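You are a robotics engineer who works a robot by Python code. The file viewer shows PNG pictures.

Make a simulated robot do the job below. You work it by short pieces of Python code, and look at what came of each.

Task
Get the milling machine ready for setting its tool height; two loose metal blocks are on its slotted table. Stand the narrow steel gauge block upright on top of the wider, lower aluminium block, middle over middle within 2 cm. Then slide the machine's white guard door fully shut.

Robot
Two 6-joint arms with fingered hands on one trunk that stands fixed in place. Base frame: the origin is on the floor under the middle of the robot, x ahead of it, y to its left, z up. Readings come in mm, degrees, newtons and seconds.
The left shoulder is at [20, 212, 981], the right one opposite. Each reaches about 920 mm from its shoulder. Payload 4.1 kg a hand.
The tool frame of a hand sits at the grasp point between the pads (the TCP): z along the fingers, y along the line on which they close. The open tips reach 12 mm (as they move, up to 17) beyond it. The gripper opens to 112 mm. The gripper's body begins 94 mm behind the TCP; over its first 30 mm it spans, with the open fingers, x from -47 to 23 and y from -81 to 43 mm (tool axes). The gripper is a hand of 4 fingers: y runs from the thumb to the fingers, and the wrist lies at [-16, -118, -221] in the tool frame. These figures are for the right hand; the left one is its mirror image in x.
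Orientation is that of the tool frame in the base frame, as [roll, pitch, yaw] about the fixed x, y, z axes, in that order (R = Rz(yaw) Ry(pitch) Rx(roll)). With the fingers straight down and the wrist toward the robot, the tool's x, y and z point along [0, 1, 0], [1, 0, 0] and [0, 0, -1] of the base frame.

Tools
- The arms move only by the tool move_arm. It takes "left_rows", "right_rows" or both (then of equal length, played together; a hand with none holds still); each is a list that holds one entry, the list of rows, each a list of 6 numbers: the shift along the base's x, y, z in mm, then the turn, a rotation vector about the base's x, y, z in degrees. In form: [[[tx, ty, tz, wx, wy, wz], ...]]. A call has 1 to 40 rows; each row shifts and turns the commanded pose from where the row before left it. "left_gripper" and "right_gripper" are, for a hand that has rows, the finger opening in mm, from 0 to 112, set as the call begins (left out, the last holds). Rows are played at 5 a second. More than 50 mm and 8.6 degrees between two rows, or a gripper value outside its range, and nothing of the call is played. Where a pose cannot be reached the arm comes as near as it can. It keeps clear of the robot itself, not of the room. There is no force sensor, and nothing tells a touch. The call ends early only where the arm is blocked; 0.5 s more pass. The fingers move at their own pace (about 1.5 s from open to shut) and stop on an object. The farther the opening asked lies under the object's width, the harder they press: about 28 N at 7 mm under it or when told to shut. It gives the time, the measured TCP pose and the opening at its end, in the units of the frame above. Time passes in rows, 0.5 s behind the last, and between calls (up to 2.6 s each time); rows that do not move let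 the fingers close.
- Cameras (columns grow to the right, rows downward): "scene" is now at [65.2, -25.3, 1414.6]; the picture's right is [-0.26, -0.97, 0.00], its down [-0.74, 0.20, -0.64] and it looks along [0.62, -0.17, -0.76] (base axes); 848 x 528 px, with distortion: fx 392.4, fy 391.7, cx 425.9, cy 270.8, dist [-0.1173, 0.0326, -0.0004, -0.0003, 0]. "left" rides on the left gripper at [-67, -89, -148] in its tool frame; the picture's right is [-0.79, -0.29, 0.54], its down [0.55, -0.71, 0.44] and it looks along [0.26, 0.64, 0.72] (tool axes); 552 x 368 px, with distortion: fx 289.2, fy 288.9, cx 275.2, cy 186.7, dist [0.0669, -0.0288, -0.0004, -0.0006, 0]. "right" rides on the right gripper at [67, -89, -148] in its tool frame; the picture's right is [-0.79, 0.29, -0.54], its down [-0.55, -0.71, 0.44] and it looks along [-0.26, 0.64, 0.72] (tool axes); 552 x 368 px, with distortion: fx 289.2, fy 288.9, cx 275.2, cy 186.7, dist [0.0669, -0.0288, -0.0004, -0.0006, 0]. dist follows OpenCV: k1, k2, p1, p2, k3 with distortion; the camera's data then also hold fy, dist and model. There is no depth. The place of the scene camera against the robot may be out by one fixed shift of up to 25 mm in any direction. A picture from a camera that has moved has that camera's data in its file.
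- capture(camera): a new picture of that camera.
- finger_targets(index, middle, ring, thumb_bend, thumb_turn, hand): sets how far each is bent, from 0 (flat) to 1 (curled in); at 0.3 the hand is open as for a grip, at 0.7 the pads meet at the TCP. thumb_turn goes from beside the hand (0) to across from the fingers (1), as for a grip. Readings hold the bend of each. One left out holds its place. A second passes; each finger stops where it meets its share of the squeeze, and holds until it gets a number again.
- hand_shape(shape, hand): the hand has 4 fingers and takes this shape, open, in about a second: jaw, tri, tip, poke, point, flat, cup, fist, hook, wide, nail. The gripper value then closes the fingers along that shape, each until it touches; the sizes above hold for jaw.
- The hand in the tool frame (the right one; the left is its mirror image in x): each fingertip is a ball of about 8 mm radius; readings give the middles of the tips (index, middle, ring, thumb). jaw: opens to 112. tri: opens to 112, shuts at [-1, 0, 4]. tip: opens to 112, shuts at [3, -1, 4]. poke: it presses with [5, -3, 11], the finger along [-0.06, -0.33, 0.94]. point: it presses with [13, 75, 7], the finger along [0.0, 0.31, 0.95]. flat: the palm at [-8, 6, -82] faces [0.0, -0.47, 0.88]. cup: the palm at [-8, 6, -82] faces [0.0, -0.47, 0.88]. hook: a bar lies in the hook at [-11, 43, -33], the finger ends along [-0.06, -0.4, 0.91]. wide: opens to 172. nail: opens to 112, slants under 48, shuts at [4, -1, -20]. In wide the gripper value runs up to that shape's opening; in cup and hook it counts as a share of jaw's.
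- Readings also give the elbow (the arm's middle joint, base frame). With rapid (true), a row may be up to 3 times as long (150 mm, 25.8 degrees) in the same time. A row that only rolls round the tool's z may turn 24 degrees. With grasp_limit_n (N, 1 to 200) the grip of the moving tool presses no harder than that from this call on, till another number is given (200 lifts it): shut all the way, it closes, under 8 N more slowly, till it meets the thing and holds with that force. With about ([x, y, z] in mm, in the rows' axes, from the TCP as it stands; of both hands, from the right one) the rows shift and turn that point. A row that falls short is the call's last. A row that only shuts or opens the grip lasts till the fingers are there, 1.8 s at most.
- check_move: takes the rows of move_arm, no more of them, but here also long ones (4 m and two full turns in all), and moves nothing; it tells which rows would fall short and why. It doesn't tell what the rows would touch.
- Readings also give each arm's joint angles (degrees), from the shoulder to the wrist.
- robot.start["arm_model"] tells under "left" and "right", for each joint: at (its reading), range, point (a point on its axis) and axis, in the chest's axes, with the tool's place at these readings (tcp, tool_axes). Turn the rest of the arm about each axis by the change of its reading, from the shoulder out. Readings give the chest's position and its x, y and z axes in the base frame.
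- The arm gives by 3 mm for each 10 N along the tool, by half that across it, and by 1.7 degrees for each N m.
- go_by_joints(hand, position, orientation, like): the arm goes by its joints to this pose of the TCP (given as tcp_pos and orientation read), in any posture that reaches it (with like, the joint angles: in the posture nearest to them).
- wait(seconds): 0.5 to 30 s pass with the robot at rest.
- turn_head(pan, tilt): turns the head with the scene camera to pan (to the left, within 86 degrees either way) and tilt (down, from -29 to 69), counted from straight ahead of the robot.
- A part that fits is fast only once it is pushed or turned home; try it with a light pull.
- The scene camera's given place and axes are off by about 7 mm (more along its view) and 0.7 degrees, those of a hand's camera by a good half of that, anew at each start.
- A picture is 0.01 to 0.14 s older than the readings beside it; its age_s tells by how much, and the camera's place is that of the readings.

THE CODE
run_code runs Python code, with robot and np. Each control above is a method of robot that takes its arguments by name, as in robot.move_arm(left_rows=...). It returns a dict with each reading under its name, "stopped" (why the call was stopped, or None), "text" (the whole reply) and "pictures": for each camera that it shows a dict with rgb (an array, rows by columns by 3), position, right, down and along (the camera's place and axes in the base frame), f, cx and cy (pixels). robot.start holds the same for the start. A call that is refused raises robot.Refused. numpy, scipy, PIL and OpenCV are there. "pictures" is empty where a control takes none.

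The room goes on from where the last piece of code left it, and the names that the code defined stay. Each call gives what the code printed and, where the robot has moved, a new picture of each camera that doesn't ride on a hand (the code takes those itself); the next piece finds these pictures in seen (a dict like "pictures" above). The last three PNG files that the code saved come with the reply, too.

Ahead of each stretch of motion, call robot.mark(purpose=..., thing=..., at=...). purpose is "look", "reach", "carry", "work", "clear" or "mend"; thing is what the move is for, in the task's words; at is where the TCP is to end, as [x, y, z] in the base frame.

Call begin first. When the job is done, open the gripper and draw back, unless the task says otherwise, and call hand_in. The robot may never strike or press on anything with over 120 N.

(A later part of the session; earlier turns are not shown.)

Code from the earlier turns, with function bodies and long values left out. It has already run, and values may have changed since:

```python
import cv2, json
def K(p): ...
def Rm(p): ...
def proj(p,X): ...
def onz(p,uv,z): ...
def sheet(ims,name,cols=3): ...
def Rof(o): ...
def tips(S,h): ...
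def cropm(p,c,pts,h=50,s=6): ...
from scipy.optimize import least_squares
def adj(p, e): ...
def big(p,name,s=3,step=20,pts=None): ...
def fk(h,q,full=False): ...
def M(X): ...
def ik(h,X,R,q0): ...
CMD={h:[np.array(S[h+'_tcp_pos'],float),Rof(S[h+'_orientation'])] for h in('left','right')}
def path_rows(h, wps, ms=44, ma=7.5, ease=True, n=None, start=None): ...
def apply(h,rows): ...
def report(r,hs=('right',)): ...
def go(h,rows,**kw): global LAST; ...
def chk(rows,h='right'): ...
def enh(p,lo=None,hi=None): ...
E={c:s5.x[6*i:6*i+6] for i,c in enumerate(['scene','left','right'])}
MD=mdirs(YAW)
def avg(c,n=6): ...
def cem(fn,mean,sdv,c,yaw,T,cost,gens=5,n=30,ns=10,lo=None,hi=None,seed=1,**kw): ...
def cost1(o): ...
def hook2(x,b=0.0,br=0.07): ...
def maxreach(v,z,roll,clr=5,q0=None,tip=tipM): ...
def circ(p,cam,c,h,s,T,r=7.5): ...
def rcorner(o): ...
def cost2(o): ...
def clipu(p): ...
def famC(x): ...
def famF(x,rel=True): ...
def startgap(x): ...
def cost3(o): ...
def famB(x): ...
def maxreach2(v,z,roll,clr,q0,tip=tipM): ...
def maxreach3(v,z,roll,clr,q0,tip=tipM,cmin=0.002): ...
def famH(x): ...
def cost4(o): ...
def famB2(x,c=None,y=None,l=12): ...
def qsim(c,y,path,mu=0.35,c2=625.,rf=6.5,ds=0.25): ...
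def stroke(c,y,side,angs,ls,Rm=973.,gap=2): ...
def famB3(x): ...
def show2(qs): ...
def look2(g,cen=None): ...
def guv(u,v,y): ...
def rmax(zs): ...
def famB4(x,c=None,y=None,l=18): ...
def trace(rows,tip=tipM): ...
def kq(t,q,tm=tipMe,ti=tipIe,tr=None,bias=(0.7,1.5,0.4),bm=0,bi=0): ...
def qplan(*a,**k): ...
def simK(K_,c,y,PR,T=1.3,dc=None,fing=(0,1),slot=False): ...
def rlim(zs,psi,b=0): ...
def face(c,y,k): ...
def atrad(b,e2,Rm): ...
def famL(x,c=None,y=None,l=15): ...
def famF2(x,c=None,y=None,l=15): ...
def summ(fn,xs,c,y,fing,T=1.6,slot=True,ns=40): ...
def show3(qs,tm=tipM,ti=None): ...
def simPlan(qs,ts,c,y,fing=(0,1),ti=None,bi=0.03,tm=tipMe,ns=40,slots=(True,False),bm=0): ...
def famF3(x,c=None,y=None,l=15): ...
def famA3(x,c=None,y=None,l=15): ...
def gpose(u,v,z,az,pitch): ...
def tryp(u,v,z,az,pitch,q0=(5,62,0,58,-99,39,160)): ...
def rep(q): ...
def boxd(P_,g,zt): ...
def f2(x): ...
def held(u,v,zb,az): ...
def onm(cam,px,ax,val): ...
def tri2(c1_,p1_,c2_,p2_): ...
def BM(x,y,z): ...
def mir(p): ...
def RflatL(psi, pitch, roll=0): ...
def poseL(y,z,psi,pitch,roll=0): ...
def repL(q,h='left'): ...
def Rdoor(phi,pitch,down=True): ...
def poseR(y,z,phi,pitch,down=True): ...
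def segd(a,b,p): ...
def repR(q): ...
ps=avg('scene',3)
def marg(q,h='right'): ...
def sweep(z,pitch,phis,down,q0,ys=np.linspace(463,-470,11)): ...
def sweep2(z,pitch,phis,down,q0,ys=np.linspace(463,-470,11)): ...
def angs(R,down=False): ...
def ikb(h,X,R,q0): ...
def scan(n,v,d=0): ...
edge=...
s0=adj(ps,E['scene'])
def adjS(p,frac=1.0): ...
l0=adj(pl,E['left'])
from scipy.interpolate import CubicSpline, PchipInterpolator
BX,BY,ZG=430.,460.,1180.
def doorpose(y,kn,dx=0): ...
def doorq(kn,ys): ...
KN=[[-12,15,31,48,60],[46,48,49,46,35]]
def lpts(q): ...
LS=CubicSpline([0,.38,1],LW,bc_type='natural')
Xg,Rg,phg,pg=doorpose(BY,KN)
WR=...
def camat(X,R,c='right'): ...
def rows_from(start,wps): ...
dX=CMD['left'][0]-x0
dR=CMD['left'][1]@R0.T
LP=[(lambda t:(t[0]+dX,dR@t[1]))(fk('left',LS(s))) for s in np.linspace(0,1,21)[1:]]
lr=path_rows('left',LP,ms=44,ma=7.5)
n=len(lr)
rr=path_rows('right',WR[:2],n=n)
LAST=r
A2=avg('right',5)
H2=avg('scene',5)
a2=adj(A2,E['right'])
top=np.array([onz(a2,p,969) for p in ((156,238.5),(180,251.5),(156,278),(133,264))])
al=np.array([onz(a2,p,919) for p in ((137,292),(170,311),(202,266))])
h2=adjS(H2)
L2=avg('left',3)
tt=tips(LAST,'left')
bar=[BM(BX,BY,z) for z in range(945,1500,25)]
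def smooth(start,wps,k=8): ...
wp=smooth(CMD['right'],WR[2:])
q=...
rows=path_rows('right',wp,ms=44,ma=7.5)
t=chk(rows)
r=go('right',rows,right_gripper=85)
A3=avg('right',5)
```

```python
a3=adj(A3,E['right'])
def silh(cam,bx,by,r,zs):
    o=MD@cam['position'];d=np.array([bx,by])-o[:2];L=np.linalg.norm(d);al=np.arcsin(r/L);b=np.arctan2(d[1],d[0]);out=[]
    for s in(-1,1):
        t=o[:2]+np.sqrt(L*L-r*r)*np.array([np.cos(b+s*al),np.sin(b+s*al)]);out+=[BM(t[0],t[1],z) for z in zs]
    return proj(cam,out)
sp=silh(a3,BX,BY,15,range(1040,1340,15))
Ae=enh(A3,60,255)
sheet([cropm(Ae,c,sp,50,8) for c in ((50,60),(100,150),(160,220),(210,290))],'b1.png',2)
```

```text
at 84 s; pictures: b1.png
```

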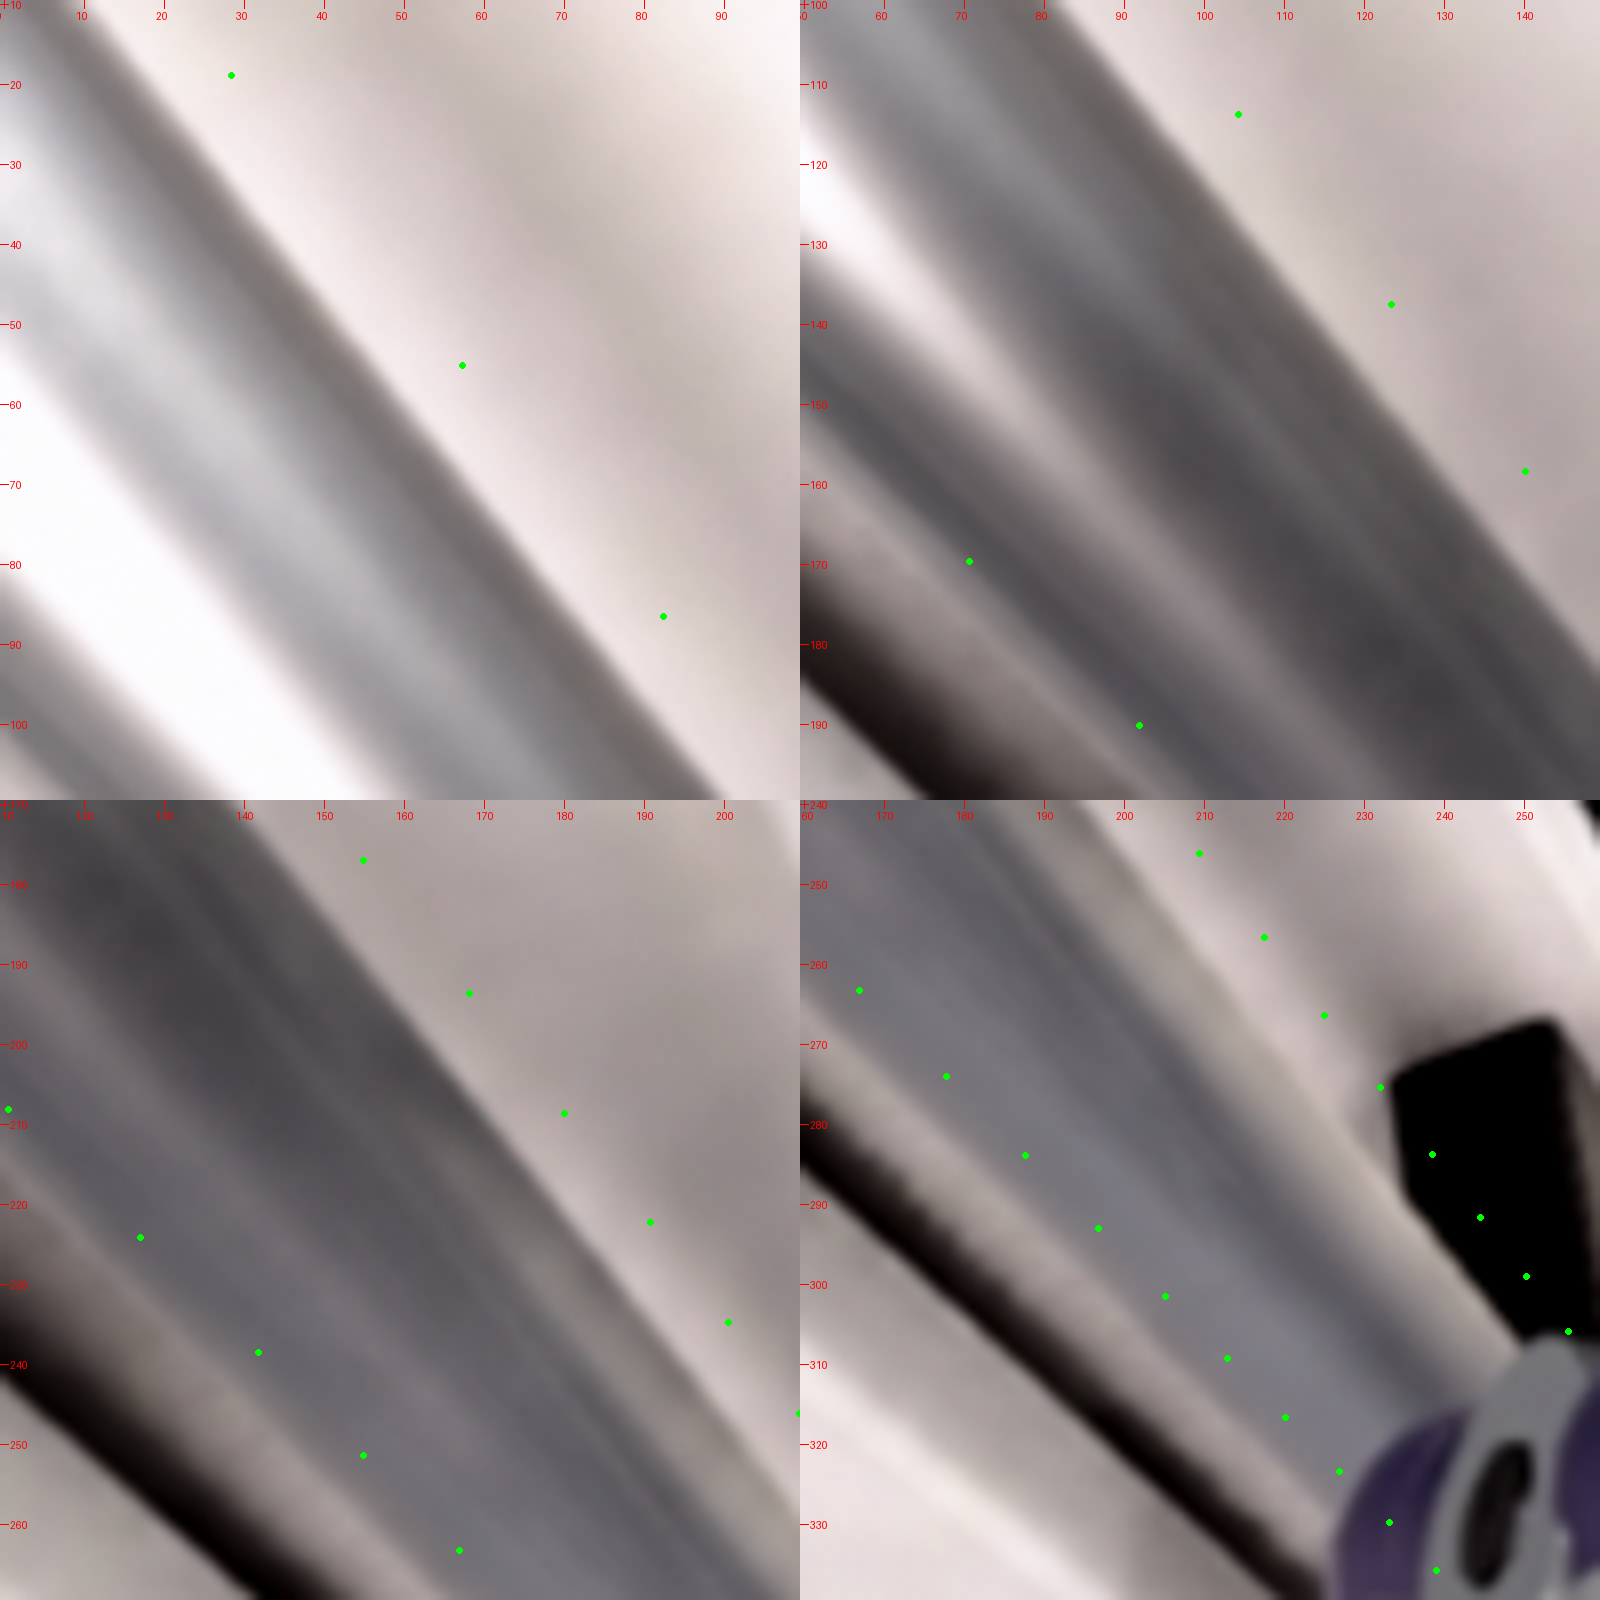

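```python
def ray(cam,px):
    u=cv2.undistortPoints(np.array([[px]],float),K(cam),np.array(cam['dist'],float))[0,0]
    return MD@cam['position'],MD@(Rm(cam).T@np.r_[u,1])
def bear(cam,px): o,d=ray(cam,px);return np.degrees(np.arctan2(d[1],d[0]))
Rr=[(11,10),(50,60),(89.5,109.5),(122,150),(150,183.5),(172,211),(195,240),(236,289),(250,307)]
Rl=[(0,105),(50,156),(93,199.5),(110,216),(140,245),(165,269.5),(190,294),(226,330)]
Hl=[(514.5,110),(501,225),(497.5,250),(493,290),(488,340)];Hr=[(536,110),(519.5,228),(516,250),(503,335)]
for nm,c,pp in(('Rr',a3,Rr),('Rl',a3,Rl),('Hr',h2,Hr),('Hl',h2,Hl)): print(nm,M(c['position']),np.round([bear(c,p) for p in pp],1))
def triM(obs):
    A=np.zeros((3,3));b=np.zeros(3)
    for c,p in obs:
        o,d=ray(c,p);d/=np.linalg.norm(d);Q=np.eye(3)-np.outer(d,d);A+=Q;b+=Q@o
    X=np.linalg.solve(A,b);return X.round(1),[np.round(proj(c,BM(*X))[0]-p,1).tolist() for c,p in obs]
print('standoff top left base',triM([(a3,(233,274)),(h2,(526,293)),(s0,(142.5,216)),(l0,(127.5,342.5))]))
print('standoff top right base',triM([(a3,(254,266.5)),(h2,(536.5,299.5)),(s0,(157.5,216)),(l0,(137.5,334.5))]))
def fitbar(v):
    out=[]
    for c,pp,s,w in((a3,Rr,-1,1),(a3,Rl,1,1),(h2,Hr,-1,.6),(h2,Hl,1,.6)):
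        b=np.radians(np.mean([bear(c,p) for p in pp]));o=MD@c['position'];nrm=np.array([-np.sin(b),np.cos(b)])
        out.append(w*((v[:2]-o[:2])@nrm+s*v[2]))
    return out
o=least_squares(fitbar,[430,460,15]);print(o.x,o.fun)
bc=np.radians((np.mean([bear(a3,p) for p in Rr])+np.mean([bear(a3,p) for p in Rl]))/2);hw=np.radians((np.mean([bear(a3,p) for p in Rl])-np.mean([bear(a3,p) for p in Rr]))/2)
for r_ in(14,15,16): print(r_,(M(a3['position'])[:2]+r_/np.sin(hw)*np.array([np.cos(bc),np.sin(bc)])).round(1))
print('bar end',triM([(h2,(495.5,346)),(s0,(151.5,284))]))
```

```text
Rr [ 276.8  372.7 1324.1] [25.8 26.  26.2 26.3 26.3 26.4 26.5 26.3 26.3]
Rl [ 276.8  372.7 1324.1] [34.9 35.2 35.5 35.6 35.7 35.8 35.8 36. ]
Hr [  18.    93.3 1461.2] [40.6 40.8 40.9 41.1]
Hl [  18.    93.3 1461.2] [43.5 43.7 43.9 43.9 43.8]
standoff top left base (array([ 512.5,  479.4, 1020.7]), [[-1.1, -1.4], [1.0, 1.2], [-0.4, 0.6], [-0.8, 1.0]])
standoff top right base (array([ 509.2,  449.6, 1023.7]), [[-1.2, -1.5], [1.3, 1.9], [-1.1, 0.4], [-0.8, 0.8]])
[418.3944371  457.47443602  13.49546441] [-0.0726527   0.12765523  0.11944664 -0.21439994]
14 [424.8 461.3]
15 [435.4 467.6]
16 [446.  473.9]
bar end (array([433.4, 469.4, 938.2]), [[0.3, -0.3], [0.0, 0.5]])
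at 84 s; pictures: none, as the robot has not moved
```

```python
BY=464.5;DEEP=8.
def doorpose(y,kn=KN,dx=0,deep=None):
    yk=[-470,-200,0,280,464.5];deep=DEEP if deep is None else deep
    phi=float(CubicSpline(yk,kn[0],bc_type='natural')(y));p=float(CubicSpline(yk,kn[1],bc_type='natural')(y))
    return BM(BX+dx+deep*np.cos(np.radians(phi)),y+deep*np.sin(np.radians(phi)),ZG),Rdoor(phi,p,False),phi,p
KN=[[-12,15,31,49,62],[46,48,49,45,34]]
Xg,Rg,phg,pg=doorpose(BY,KN)
q,e1,e2=ik('right',Xg,Rg,LAST['right_joint angles']);print(M(Xg),repR(q))
rows=path_rows('right',[(Xg,Rg)],ms=22)
full=rows+rows_from((Xg,Rg),[doorpose(y,KN)[:2] for y in np.linspace(BY,-480,31)[1:]])
t=chk(full);print(len(rows),t);assert t.startswith('every row')
robot.mark(purpose="reach",thing="guard door handle",at=[float(v) for v in Xg.round()])
r=go('right',rows,right_gripper=60)
A4=avg('right',4);a4=adj(A4,E['right']);big(A4,'r.png',3,40,pts=silh(a4,BX,BY,14.5,range(1040,1300,15)))
```

```text
[ 433.8  471.6 1180. ] q [-64.  63.   0.  48. -70.  63. 147.] c 0.12 head 251 elbow [ 174.   36. 1213.] j6 [ 325.  281. 1290.] M j6 [ 239.  357. 1290.] M elbow [ 159.   81. 1213.]
6 every row is in reach
right fingertips at the last pose, as now bent (base frame): [[282.0, -629.0, 1184.0], [267.0, -622.0, 1170.0], [261.0, -537.0, 1194.0], [322.0, -536.0, 1177.0]]
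t 85.7 stopped None
right [545.3, 339.9, 1178.8] [179.4, -55.6, 47.4] err [ 2.2  0.  -1.2] [-0.5  0.   0.3] gap 59.8 bend [0.48, 0.49, 0.94, 0.49, 1.0] q [-63.6, 63.4, 0.0, 47.8, -70.4, 62.8, 146.4]
  tips tool [[9.9, 37.9, 3.6], [-10.5, 37.8, 4.0], [-26.8, -21.7, -45.1], [0.3, -38.7, 2.7]] 
  tips base [[578.8, 320.3, 1185.2], [571.2, 312.1, 1168.1], [493.7, 316.5, 1182.0], [518.7, 368.1, 1177.3]]
at 86 s; pictures: scene, r.png
```

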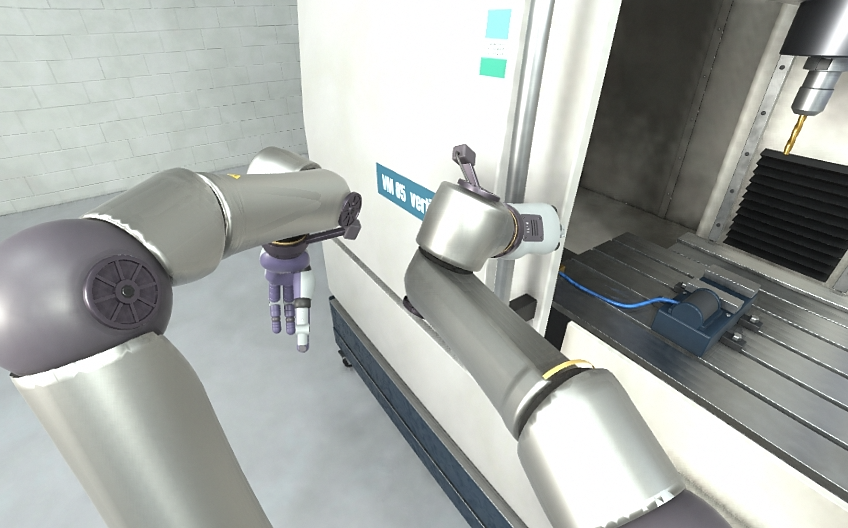

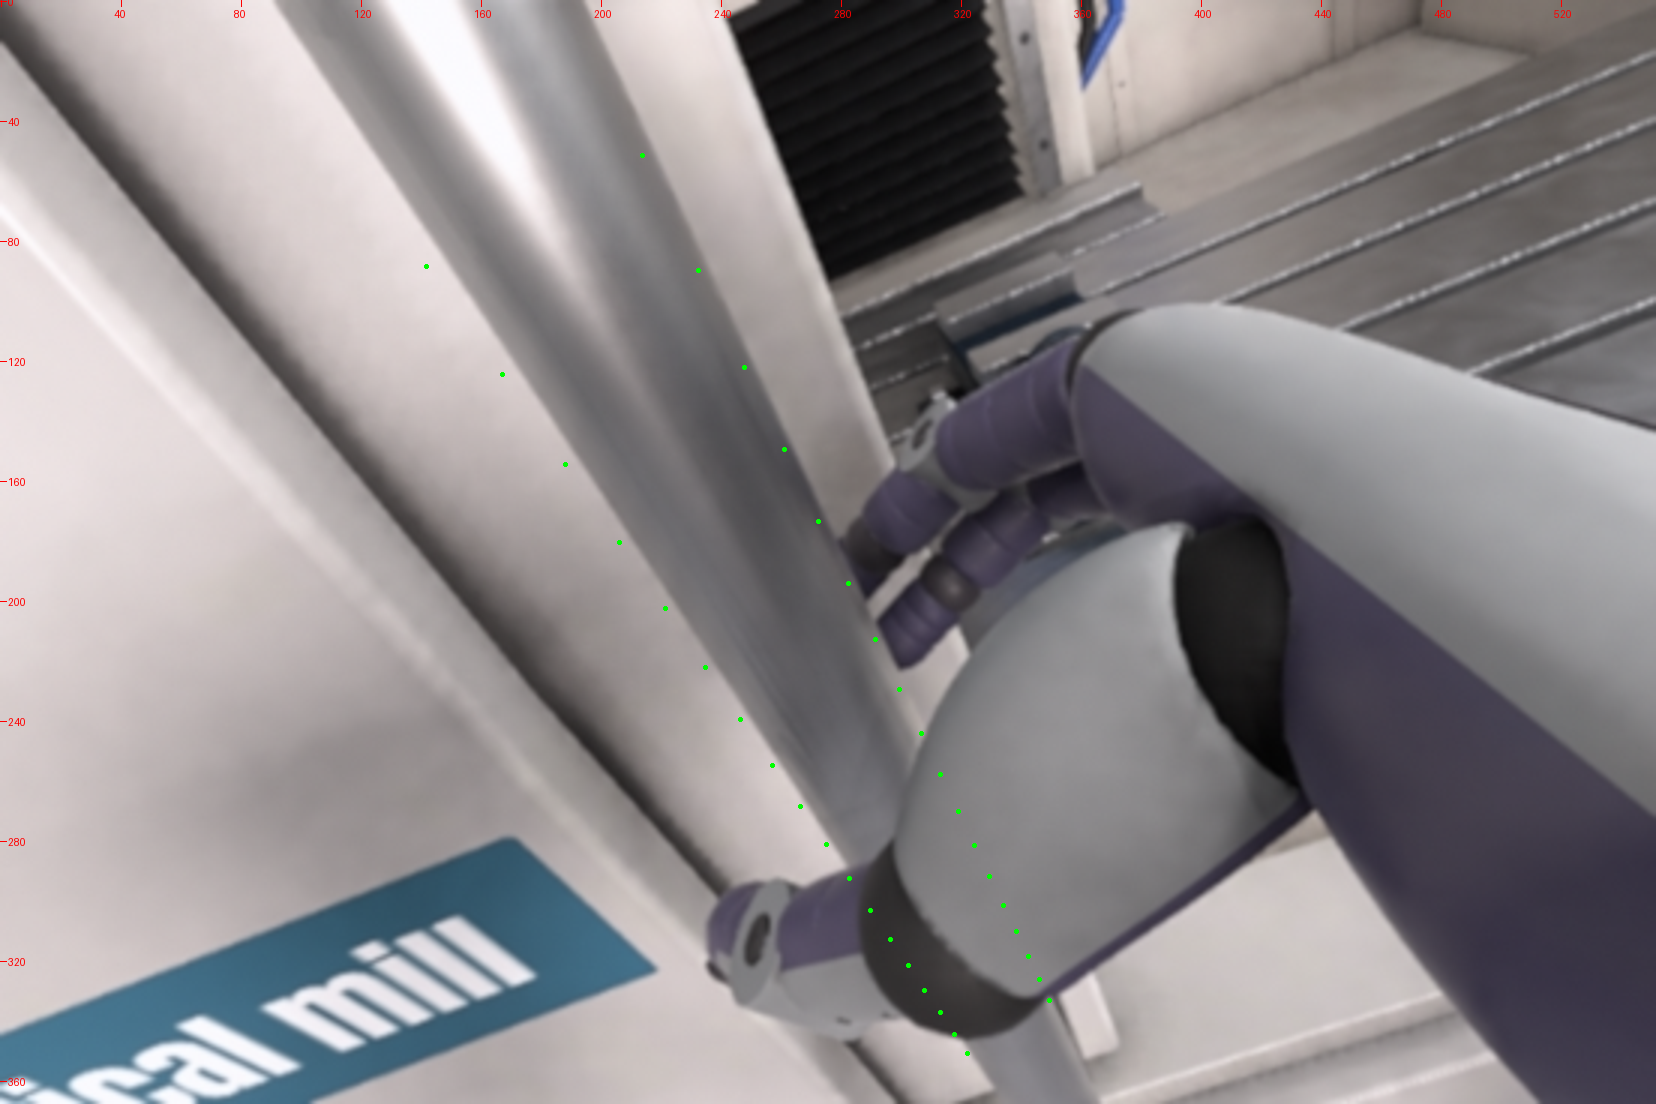

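```python
Ql=[(91,0),(150,87),(205,169),(250,240),(282,287)];Qr=[(195,0),(233,88),(270,168),(305,238)]
print(np.round([bear(a4,p) for p in Ql],1),np.round([bear(a4,p) for p in Qr],1))
def fitbar(v):
    out=[]
    for c,pp,s,w in((a3,Rr,-1,1),(a3,Rl,1,1),(a4,Qr,-1,1),(a4,Ql,1,1)):
        b=np.radians(np.mean([bear(c,p) for p in pp]));o=MD@c['position'];nrm=np.array([-np.sin(b),np.cos(b)])
        out.append(w*((v[:2]-o[:2])@nrm+s*v[2]))
    return out
o=least_squares(fitbar,[430,460,15]);print(o.x,o.fun)
bc=BM(o.x[0],o.x[1],ZG);off=Rof(LAST['right_orientation']).T@(bc-np.array(LAST['right_tcp_pos']));print('bar in tool',off.round(1))
if abs(off[1])<4:
    r=go('right',[[0.]*6],right_gripper=0,grasp_limit_n=200)
    A5=avg('right',4);a5=adj(A5,E['right']);big(A5,'r.png',3,40,pts=silh(a5,o.x[0],o.x[1],o.x[2],range(1040,1300,15)))
```

```text
[18.9 18.9 19.  19.5 19.4] [5.2 5.8 6.  5.7]
[426.56509429 462.27270447  13.77229677] [ 0.34220612 -0.44198573 -0.35477544  0.42941641]
bar in tool [ -6.4  -3.6 -11.5]
t 87.8 stopped None
right [545.3, 340.0, 1179.0] [179.1, -55.9, 47.7] err [ 2.2  0.1 -1. ] [-0.4 -0.3  0.3] gap 20.3 bend [0.66, 0.62, 0.94, 0.61, 1.0] q [-63.6, 63.3, 0.0, 47.9, -70.5, 62.7, 146.6]
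  tips tool [[7.5, 13.4, 3.3], [-10.9, 19.4, 3.5], [-26.8, -21.7, -45.1], [0.4, -23.1, 3.7]] 
  tips base [[559.8, 335.9, 1183.5], [557.4, 324.3, 1168.2], [493.7, 316.6, 1181.9], [530.7, 358.2, 1177.1]]
at 88 s; pictures: scene, r.png
```

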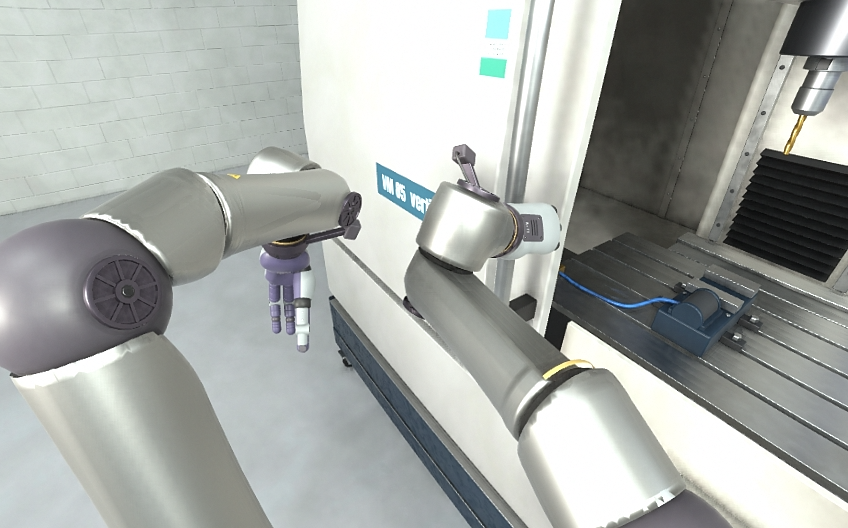

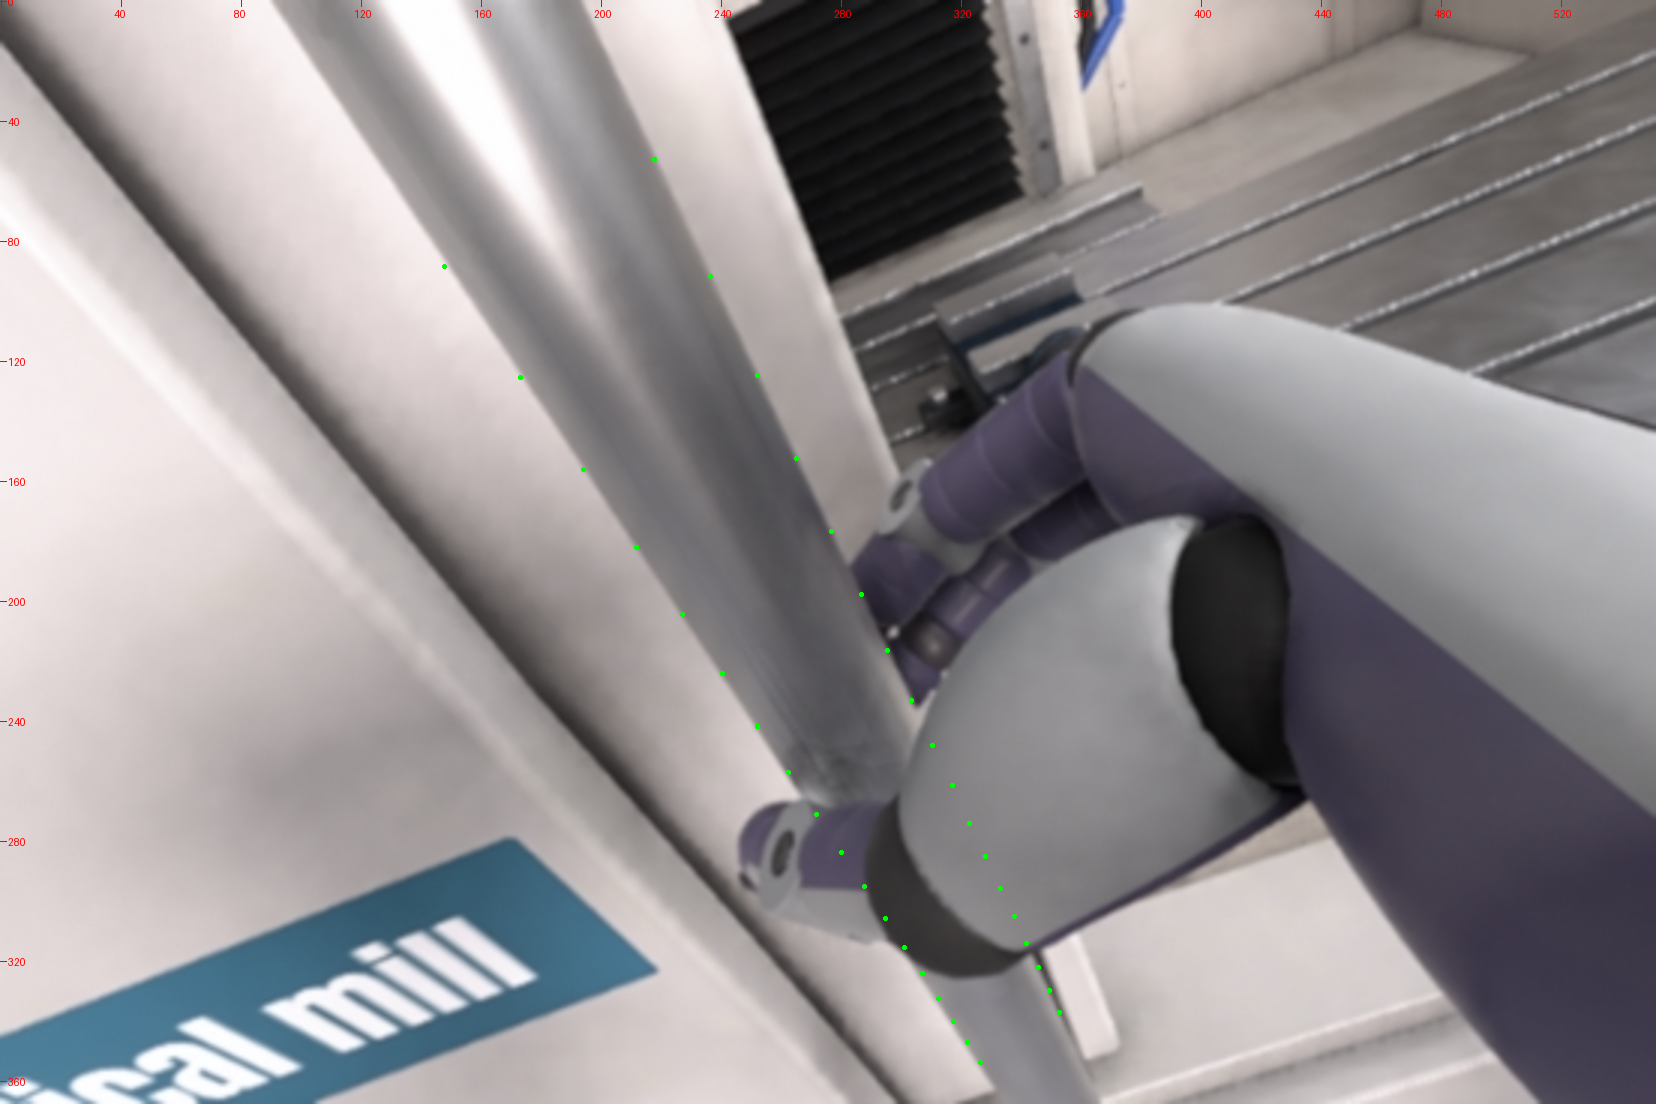

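```python
BX,BY=427.,462.5
m=MD@CMD['right'][0]-np.array([BX,BY,ZG]);c_,s_=np.cos(np.radians(phg)),np.sin(np.radians(phg))
OF=np.array([m[0]*c_+m[1]*s_,-m[0]*s_+m[1]*c_]);print('TCP from bar: forward, left',OF)
def doorpose(y,dx=0,of=None):
    of=OF if of is None else of
    yk=[-470,-200,0,280,BY]
    phi=float(CubicSpline(yk,KN[0],bc_type='natural')(y));p=float(CubicSpline(yk,KN[1],bc_type='natural')(y))
    c,s=np.cos(np.radians(phi)),np.sin(np.radians(phi))
    return BM(BX+dx+of[0]*c-of[1]*s,y+of[0]*s+of[1]*c,ZG),Rdoor(phi,p,False)
YD=BY
def slide(steps,**kw):
    global YD
    ys=YD-np.cumsum(steps);rows=rows_from(CMD['right'],[doorpose(y,**kw) for y in ys])
    t=chk(rows);assert t.startswith('every row'),t
    r=go('right',rows);YD=ys[-1];print('bar y cmd',YD,'err machine',(MD@(np.array(r['right_tcp_pos'])-CMD['right'][0])).round(1));return r
robot.mark(purpose="work",thing="white guard door, by its handle",at=[float(v) for v in doorpose(-465)[0].round()])
r=slide([5,11,18,24,28,28,28,24,18,11,5])
A6=avg('right',3);a6=adj(A6,E['right']);big(A6,'r.png',2,40,pts=silh(a6,BX,YD,14,range(1040,1300,15)))
```

```text
TCP from bar: forward, left [11.17430987 -1.70989965]
t 90.5 stopped None
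right [490.1, 152.3, 1176.6] [179.9, -44.3, 33.3] err [-1.5  7.7 -3.4] [-0.1 -0.   0.7] gap 16.0 bend [0.67, 0.69, 1.0, 0.6, 0.99] q [-62.9, 36.7, 0.0, 87.6, -67.0, 73.5, 156.8]
  tips tool [[7.1, 12.2, 3.7], [-10.9, 12.3, 1.5], [-27.1, -24.2, -62.4], [5.7, -25.3, 4.0]] 
  tips base [[503.2, 146.3, 1178.9], [491.2, 138.3, 1167.9], [424.1, 138.1, 1202.3], [482.0, 177.2, 1177.7]]
bar y cmd 262.5 err machine [-3.5  7.  -3.4]
at 90 s; pictures: scene, r.png
```

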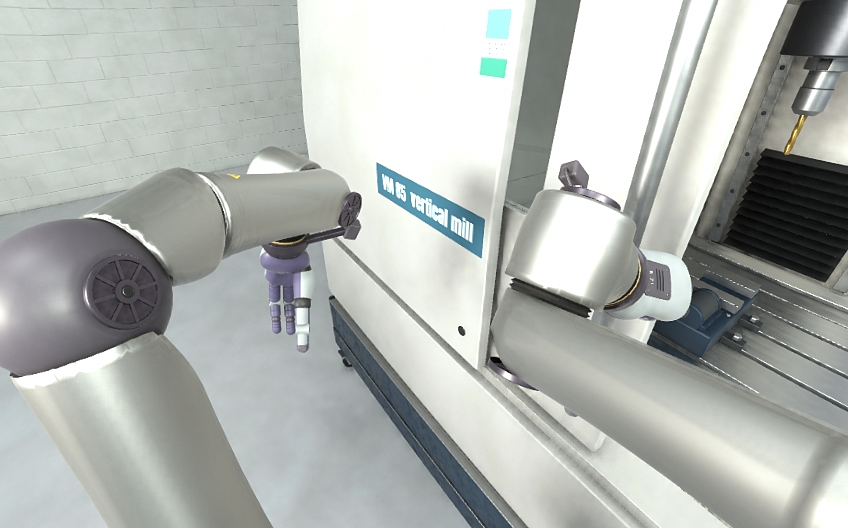

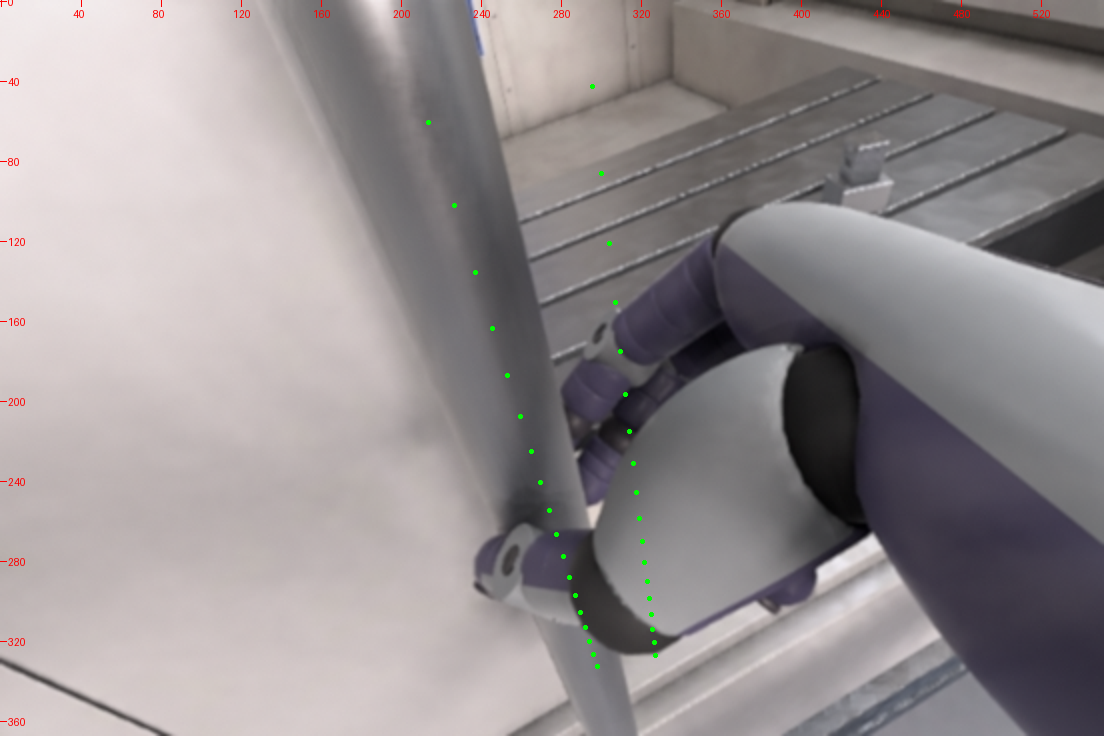

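```python
def barfit(cam,Lp,Rp,r=14.0):
    bl=np.radians(np.mean([bear(cam,p) for p in Lp]));br=np.radians(np.mean([bear(cam,p) for p in Rp]));o=MD@cam['position'];bc=(bl+br)/2;hw=(bl-br)/2
    byw=o[:2]+r/np.sin(hw)*np.array([np.cos(bc),np.sin(bc)]);byx=np.array([BX,o[1]+(BX-o[0])*np.tan(bc)])
    return byw.round(1),byx.round(1)
def inhand(b):
    R=Rof(LAST['right_orientation']);phi=np.radians(angs(R)[0]);f=np.array([np.cos(phi),np.sin(phi)]);l=np.array([-f[1],f[0]]);t=M(LAST['right_tcp_pos'])[:2]
    T=(tips(LAST,'right')@MD.T)[:,:2]-t
    print('bar fwd,left',np.round([(b-t)@f,(b-t)@l],1),'tips',np.c_[T@f,T@l].round(1).tolist())
w,x=barfit(a6,[(132,0),(185,125),(225,210),(250,262)],[(235,0),(255,90),(278,185),(294,260)]);print(w,x);inhand(x)
r=robot.capture(camera='right');print({k:r[k] for k in r if k.startswith('right') })
sheet([cropm(enh(A6,30,220),(270,240),np.r_[proj(a6,tips(LAST,'right')),silh(a6,x[0],x[1],14,range(1040,1300,10))],80,7)],'b1.png',1)
```

```text
[430.8 278.5] [427.  279.1]
bar fwd,left [-1.6  5.6] tips [[7.7, -12.1], [-6.7, -12.3], [-63.0, 24.3], [6.9, 25.4]]
{}
at 90 s; pictures: b1.png
```

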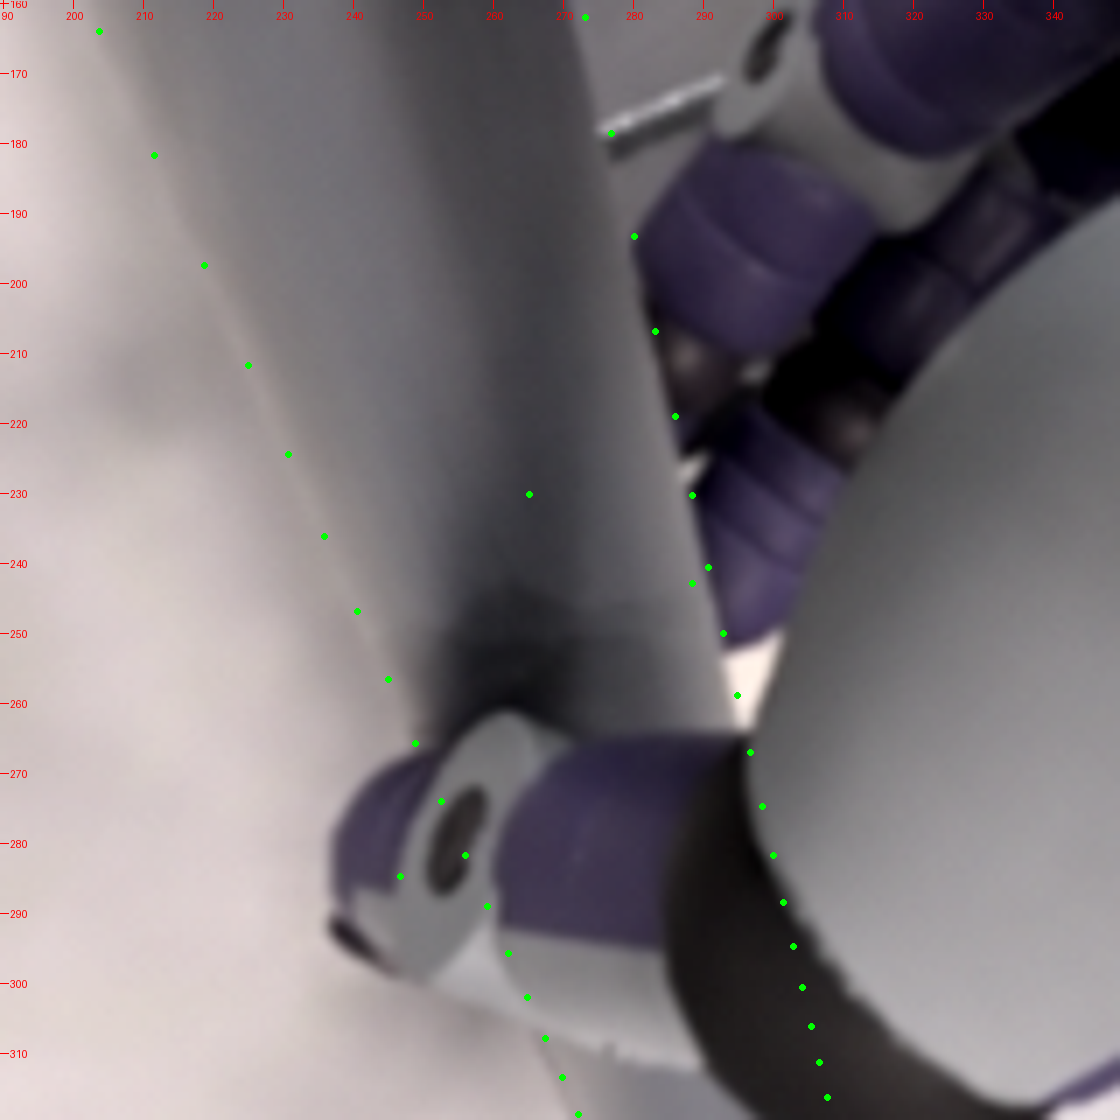

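```python
ph0,p0,_=angs(CMD['right'][1]);Y0=YD
YK=[-470,-200,0,150,Y0];PH=[-12,13,27,37,ph0];PI=[46,49,50,49.5,p0];DX=[0,1,3,3.5,0]
def doorpose(y,dx=0,of=None):
    of=OF if of is None else of
    phi=float(CubicSpline(YK,PH,bc_type='natural')(y));p=float(PchipInterpolator(YK,PI)(y));dx=dx+float(np.interp(y,[-470,-200,0,Y0-40,Y0],DX))
    c,s=np.cos(np.radians(phi)),np.sin(np.radians(phi))
    return BM(BX+dx+of[0]*c-of[1]*s,y+of[0]*s+of[1]*c,ZG),Rdoor(phi,p,False)
q=np.array(LAST['right_joint angles'],float);mx=0
for y in np.linspace(Y0,-490,12):
    X,R=doorpose(y);q,e1,e2=ik('right',X,R,q);mx=max(mx,q[6]);print(round(y),np.round(angs(R)[:2]),repR(q))
assert mx<168.5
r=slide([5,10,15,19]+[23]*22+[18,12,7])
A7=avg('right',3);a7=adj(A7,E['right']);big(A7,'r.png',2,40,pts=silh(a7,BX,YD,14,range(1040,1300,15)))
```

```text
262 [48. 46.] q [-63.  36.   0.  88. -67.  74. 157.] c 0.30 head 184 elbow [ 134.  -99. 1318.] j6 [ 288.  155. 1327.] M j6 [ 236.  226. 1327.] M elbow [ 156.  -60. 1318.]
194 [41. 49.] q [-61.  30.   0.  94. -64.  79. 158.] c 0.33 head 187 elbow [ 124. -136. 1332.] j6 [ 283.  114. 1335.] M j6 [ 243.  185. 1335.] M elbow [ 155.  -98. 1332.]
126 [35. 50.] q [-60.  23.   0. 103. -63.  83. 162.] c 0.37 head 193 elbow [ 108. -179. 1342.] j6 [ 273.   68. 1338.] M j6 [ 245.  138. 1338.] M elbow [ 152. -144. 1342.]
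57 [30. 50.] q [-58.  15.   0. 111. -63.  85. 164.] c 0.40 head 206 elbow [  89. -226. 1348.] j6 [ 261.   16. 1339.] M j6 [ 247.   85. 1339.] M elbow [ 146. -194. 1348.]
-11 [26. 50.] q [-56.   7.   0. 118. -63.  86. 165.] c 0.42 head 224 elbow [  66. -272. 1347.] j6 [ 248.  -38. 1339.] M j6 [ 249.   30. 1339.] M elbow [ 136. -245. 1347.]
-80 [22. 50.] q [-52.  -0.   0. 124. -64.  88. 164.] c 0.44 head 244 elbow [  40. -314. 1340.] j6 [ 236.  -91. 1338.] M j6 [ 252.  -25. 1338.] M elbow [ 122. -292. 1340.]
-148 [17. 49.] q [-48.  -8.   0. 128. -65.  89. 163.] c 0.46 head 267 elbow [  11. -349. 1328.] j6 [ 225. -144. 1337.] M j6 [ 255.  -79. 1337.] M elbow [ 103. -334. 1328.]
-216 [12. 49.] q [-40. -14.   0. 131. -68.  89. 161.] c 0.44 head 294 elbow [ -22. -372. 1316.] j6 [ 216. -196. 1336.] M j6 [ 261. -132. 1336.] M elbow [  77. -365. 1316.]
-285 [ 6. 48.] q [-30. -19.   0. 131. -71.  86. 157.] c 0.39 head 321 elbow [ -56. -378. 1307.] j6 [ 210. -248. 1334.] M j6 [ 268. -184. 1334.] M elbow [  46. -379. 1307.]
-353 [-1. 48.] q [-16. -22.   0. 131. -75.  80. 154.] c 0.35 head 341 elbow [ -83. -363. 1307.] j6 [ 206. -300. 1332.] M j6 [ 278. -235. 1332.] M elbow [  16. -372. 1307.]
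-422 [-7. 47.] q [ -0. -23.   0. 128. -78.  70. 151.] c 0.33 head 342 elbow [ -93. -334. 1316.] j6 [ 204. -353. 1330.] M j6 [ 290. -287. 1330.] M elbow [  -1. -347. 1316.]
-490 [-14.  46.] q [ 16. -21.   0. 124. -80.  60. 150.] c 0.31 head 317 elbow [ -77. -309. 1329.] j6 [ 204. -408. 1327.] M j6 [ 304. -340. 1327.] M elbow [   8. -318. 1328.]
t 96.7 stopped None
right [338.6, -430.9, 1179.5] [179.5, -42.1, -12.9] err [ 3.1  4.4 -0.5] [-0.3  0.2  0.5] gap 16.5 bend [0.72, 0.7, 1.0, 0.58, 1.0] q [-22.2, -20.9, 0.0, 131.4, -73.6, 82.5, 155.4]
  tips tool [[5.8, 3.8, 1.3], [-10.6, 10.9, 1.2], [-27.1, -24.2, -62.4], [-0.8, -24.4, 3.1]] 
  tips base [[342.8, -435.8, 1182.4], [329.2, -439.9, 1171.6], [283.9, -393.0, 1207.5], [345.6, -407.5, 1176.5]]
bar y cmd -329.5 err machine [ 1.9  5.  -0.5]
at 97 s; pictures: scene, r.png
```

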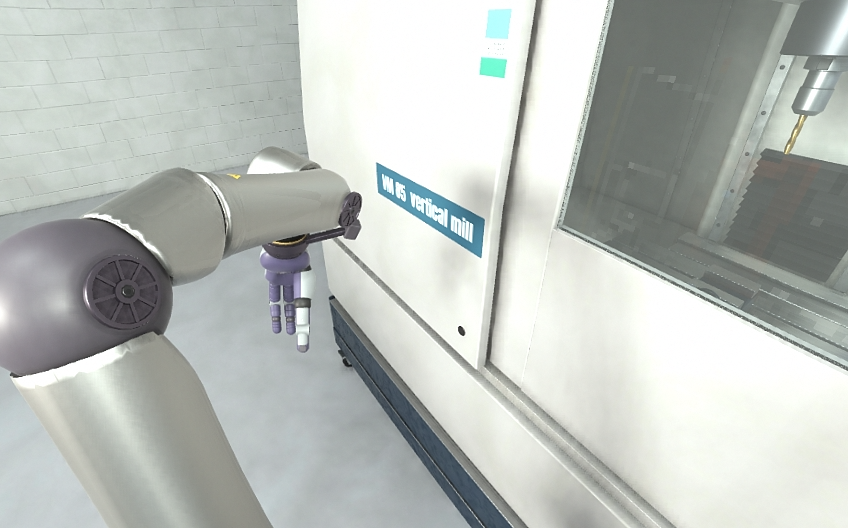

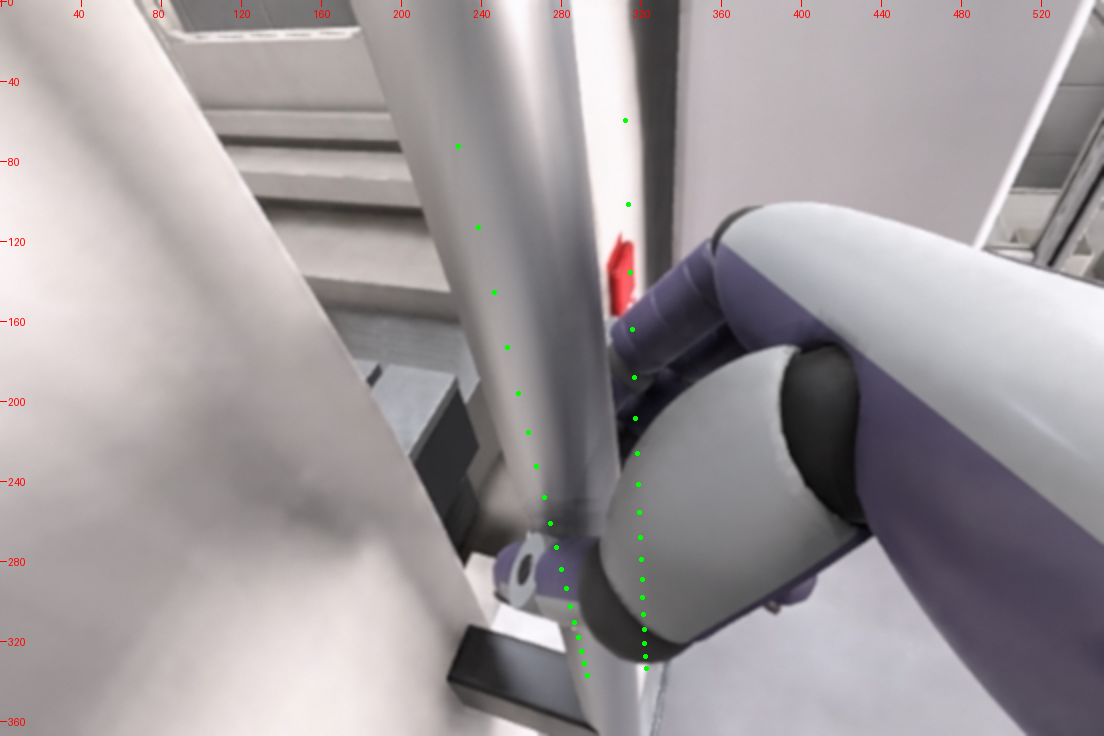

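```python
w,x=barfit(a7,[(178,20),(212,105),(240,190),(262,260)],[(284,0),(296,110),(305,185),(309,230)]);print(w,x);inhand(x)
robot.mark(purpose="look",thing="gap between guard door and its frame",at=[float(v) for v in CMD['right'][0].round()])
r=robot.turn_head(pan=-38,tilt=50);LAST=r;report(r)
H4=avg('scene',5);h4=adjS(H4);big(H4,'s.png',2,40)
A8=avg('right',4);a8=adj(A8,E['right'])
```

```text
[ 430.2 -319.6] [ 427.  -313.4]
bar fwd,left [-13.1  13. ] tips [[5.2, -3.7], [-7.0, -10.9], [-61.9, 24.4], [1.5, 24.4]]
t 98.6 stopped None
right [339.9, -430.5, 1180.3] [179.9, -42.3, -13.6] err [4.4 4.8 0.3] [-0.1 -0.1  0.1] gap 15.0 bend [0.73, 0.7, 1.0, 0.59, 1.0] q [-22.1, -20.8, 0.0, 131.1, -73.5, 82.4, 155.6]
  tips tool [[5.9, 2.9, 1.0], [-10.6, 10.9, 1.2], [-27.1, -24.2, -62.4], [-3.0, -24.0, 2.1]] 
  tips base [[344.1, -434.5, 1183.5], [330.5, -439.4, 1172.3], [285.3, -392.3, 1208.2], [344.8, -407.0, 1176.7]]
at 99 s; pictures: scene, s.png
```

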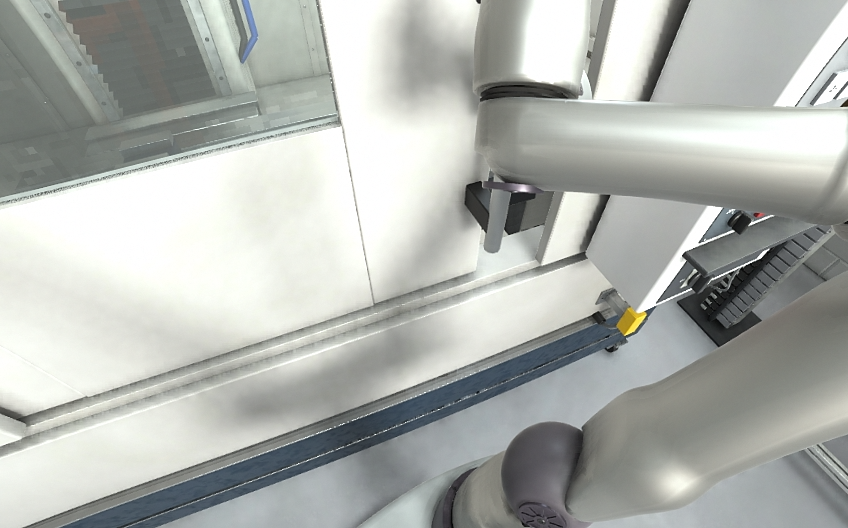

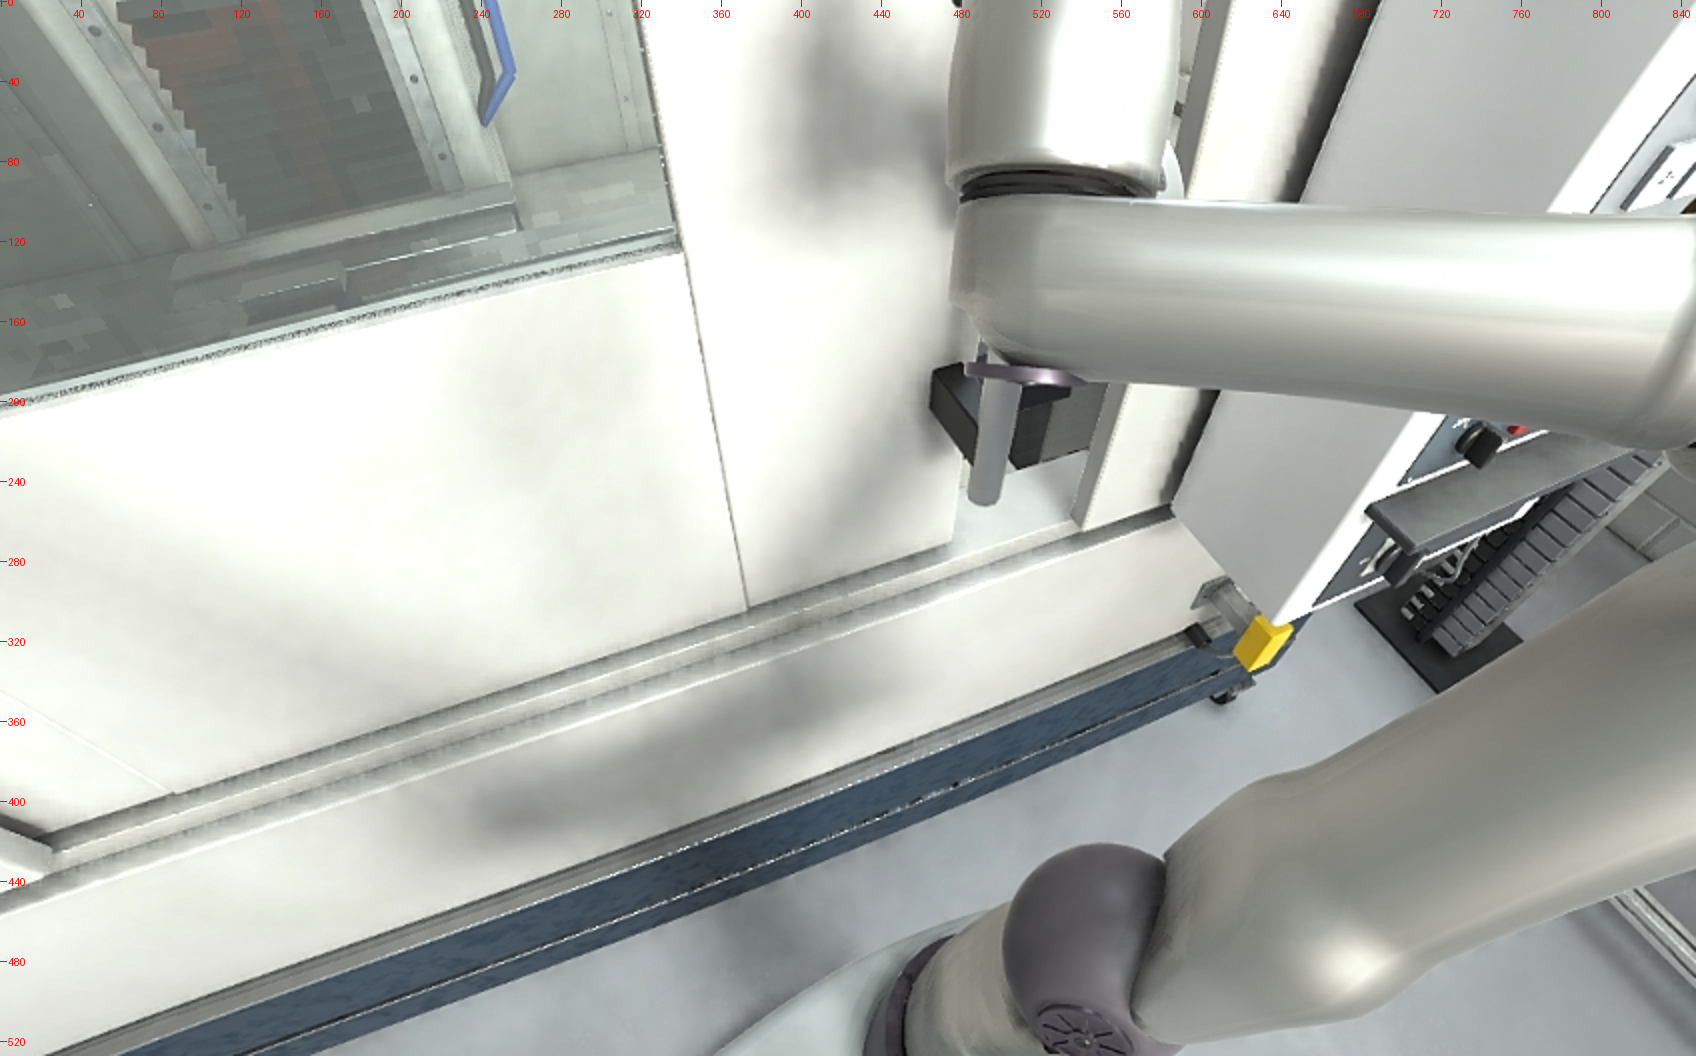

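```python
jm=[BM(465,-482,z) for z in (790,850,950,1150,1250)]+[BM(488,-482,z) for z in (790,850,950,1150,1250)]
dd=[BM(510,-348,z) for z in (786,850,900)]+[BM(430,-320,z) for z in (940,1000)]
sheet([cropm(enh(H4,120,255),(510,235),proj(h4,jm+dd),50,8),cropm(enh(ps,100,255),(680,290),proj(s0,jm),50,8),cropm(A2,(500,60),proj(a2,jm+[BM(510,-497,1149),BM(536,-497,1149)]),60,6),cropm(ps,(770,195),proj(s0,jm+[BM(510,-497,1149),BM(536,-497,1149)]),60,6)],'b1.png',2)
```

```text
at 99 s; pictures: b1.png
```

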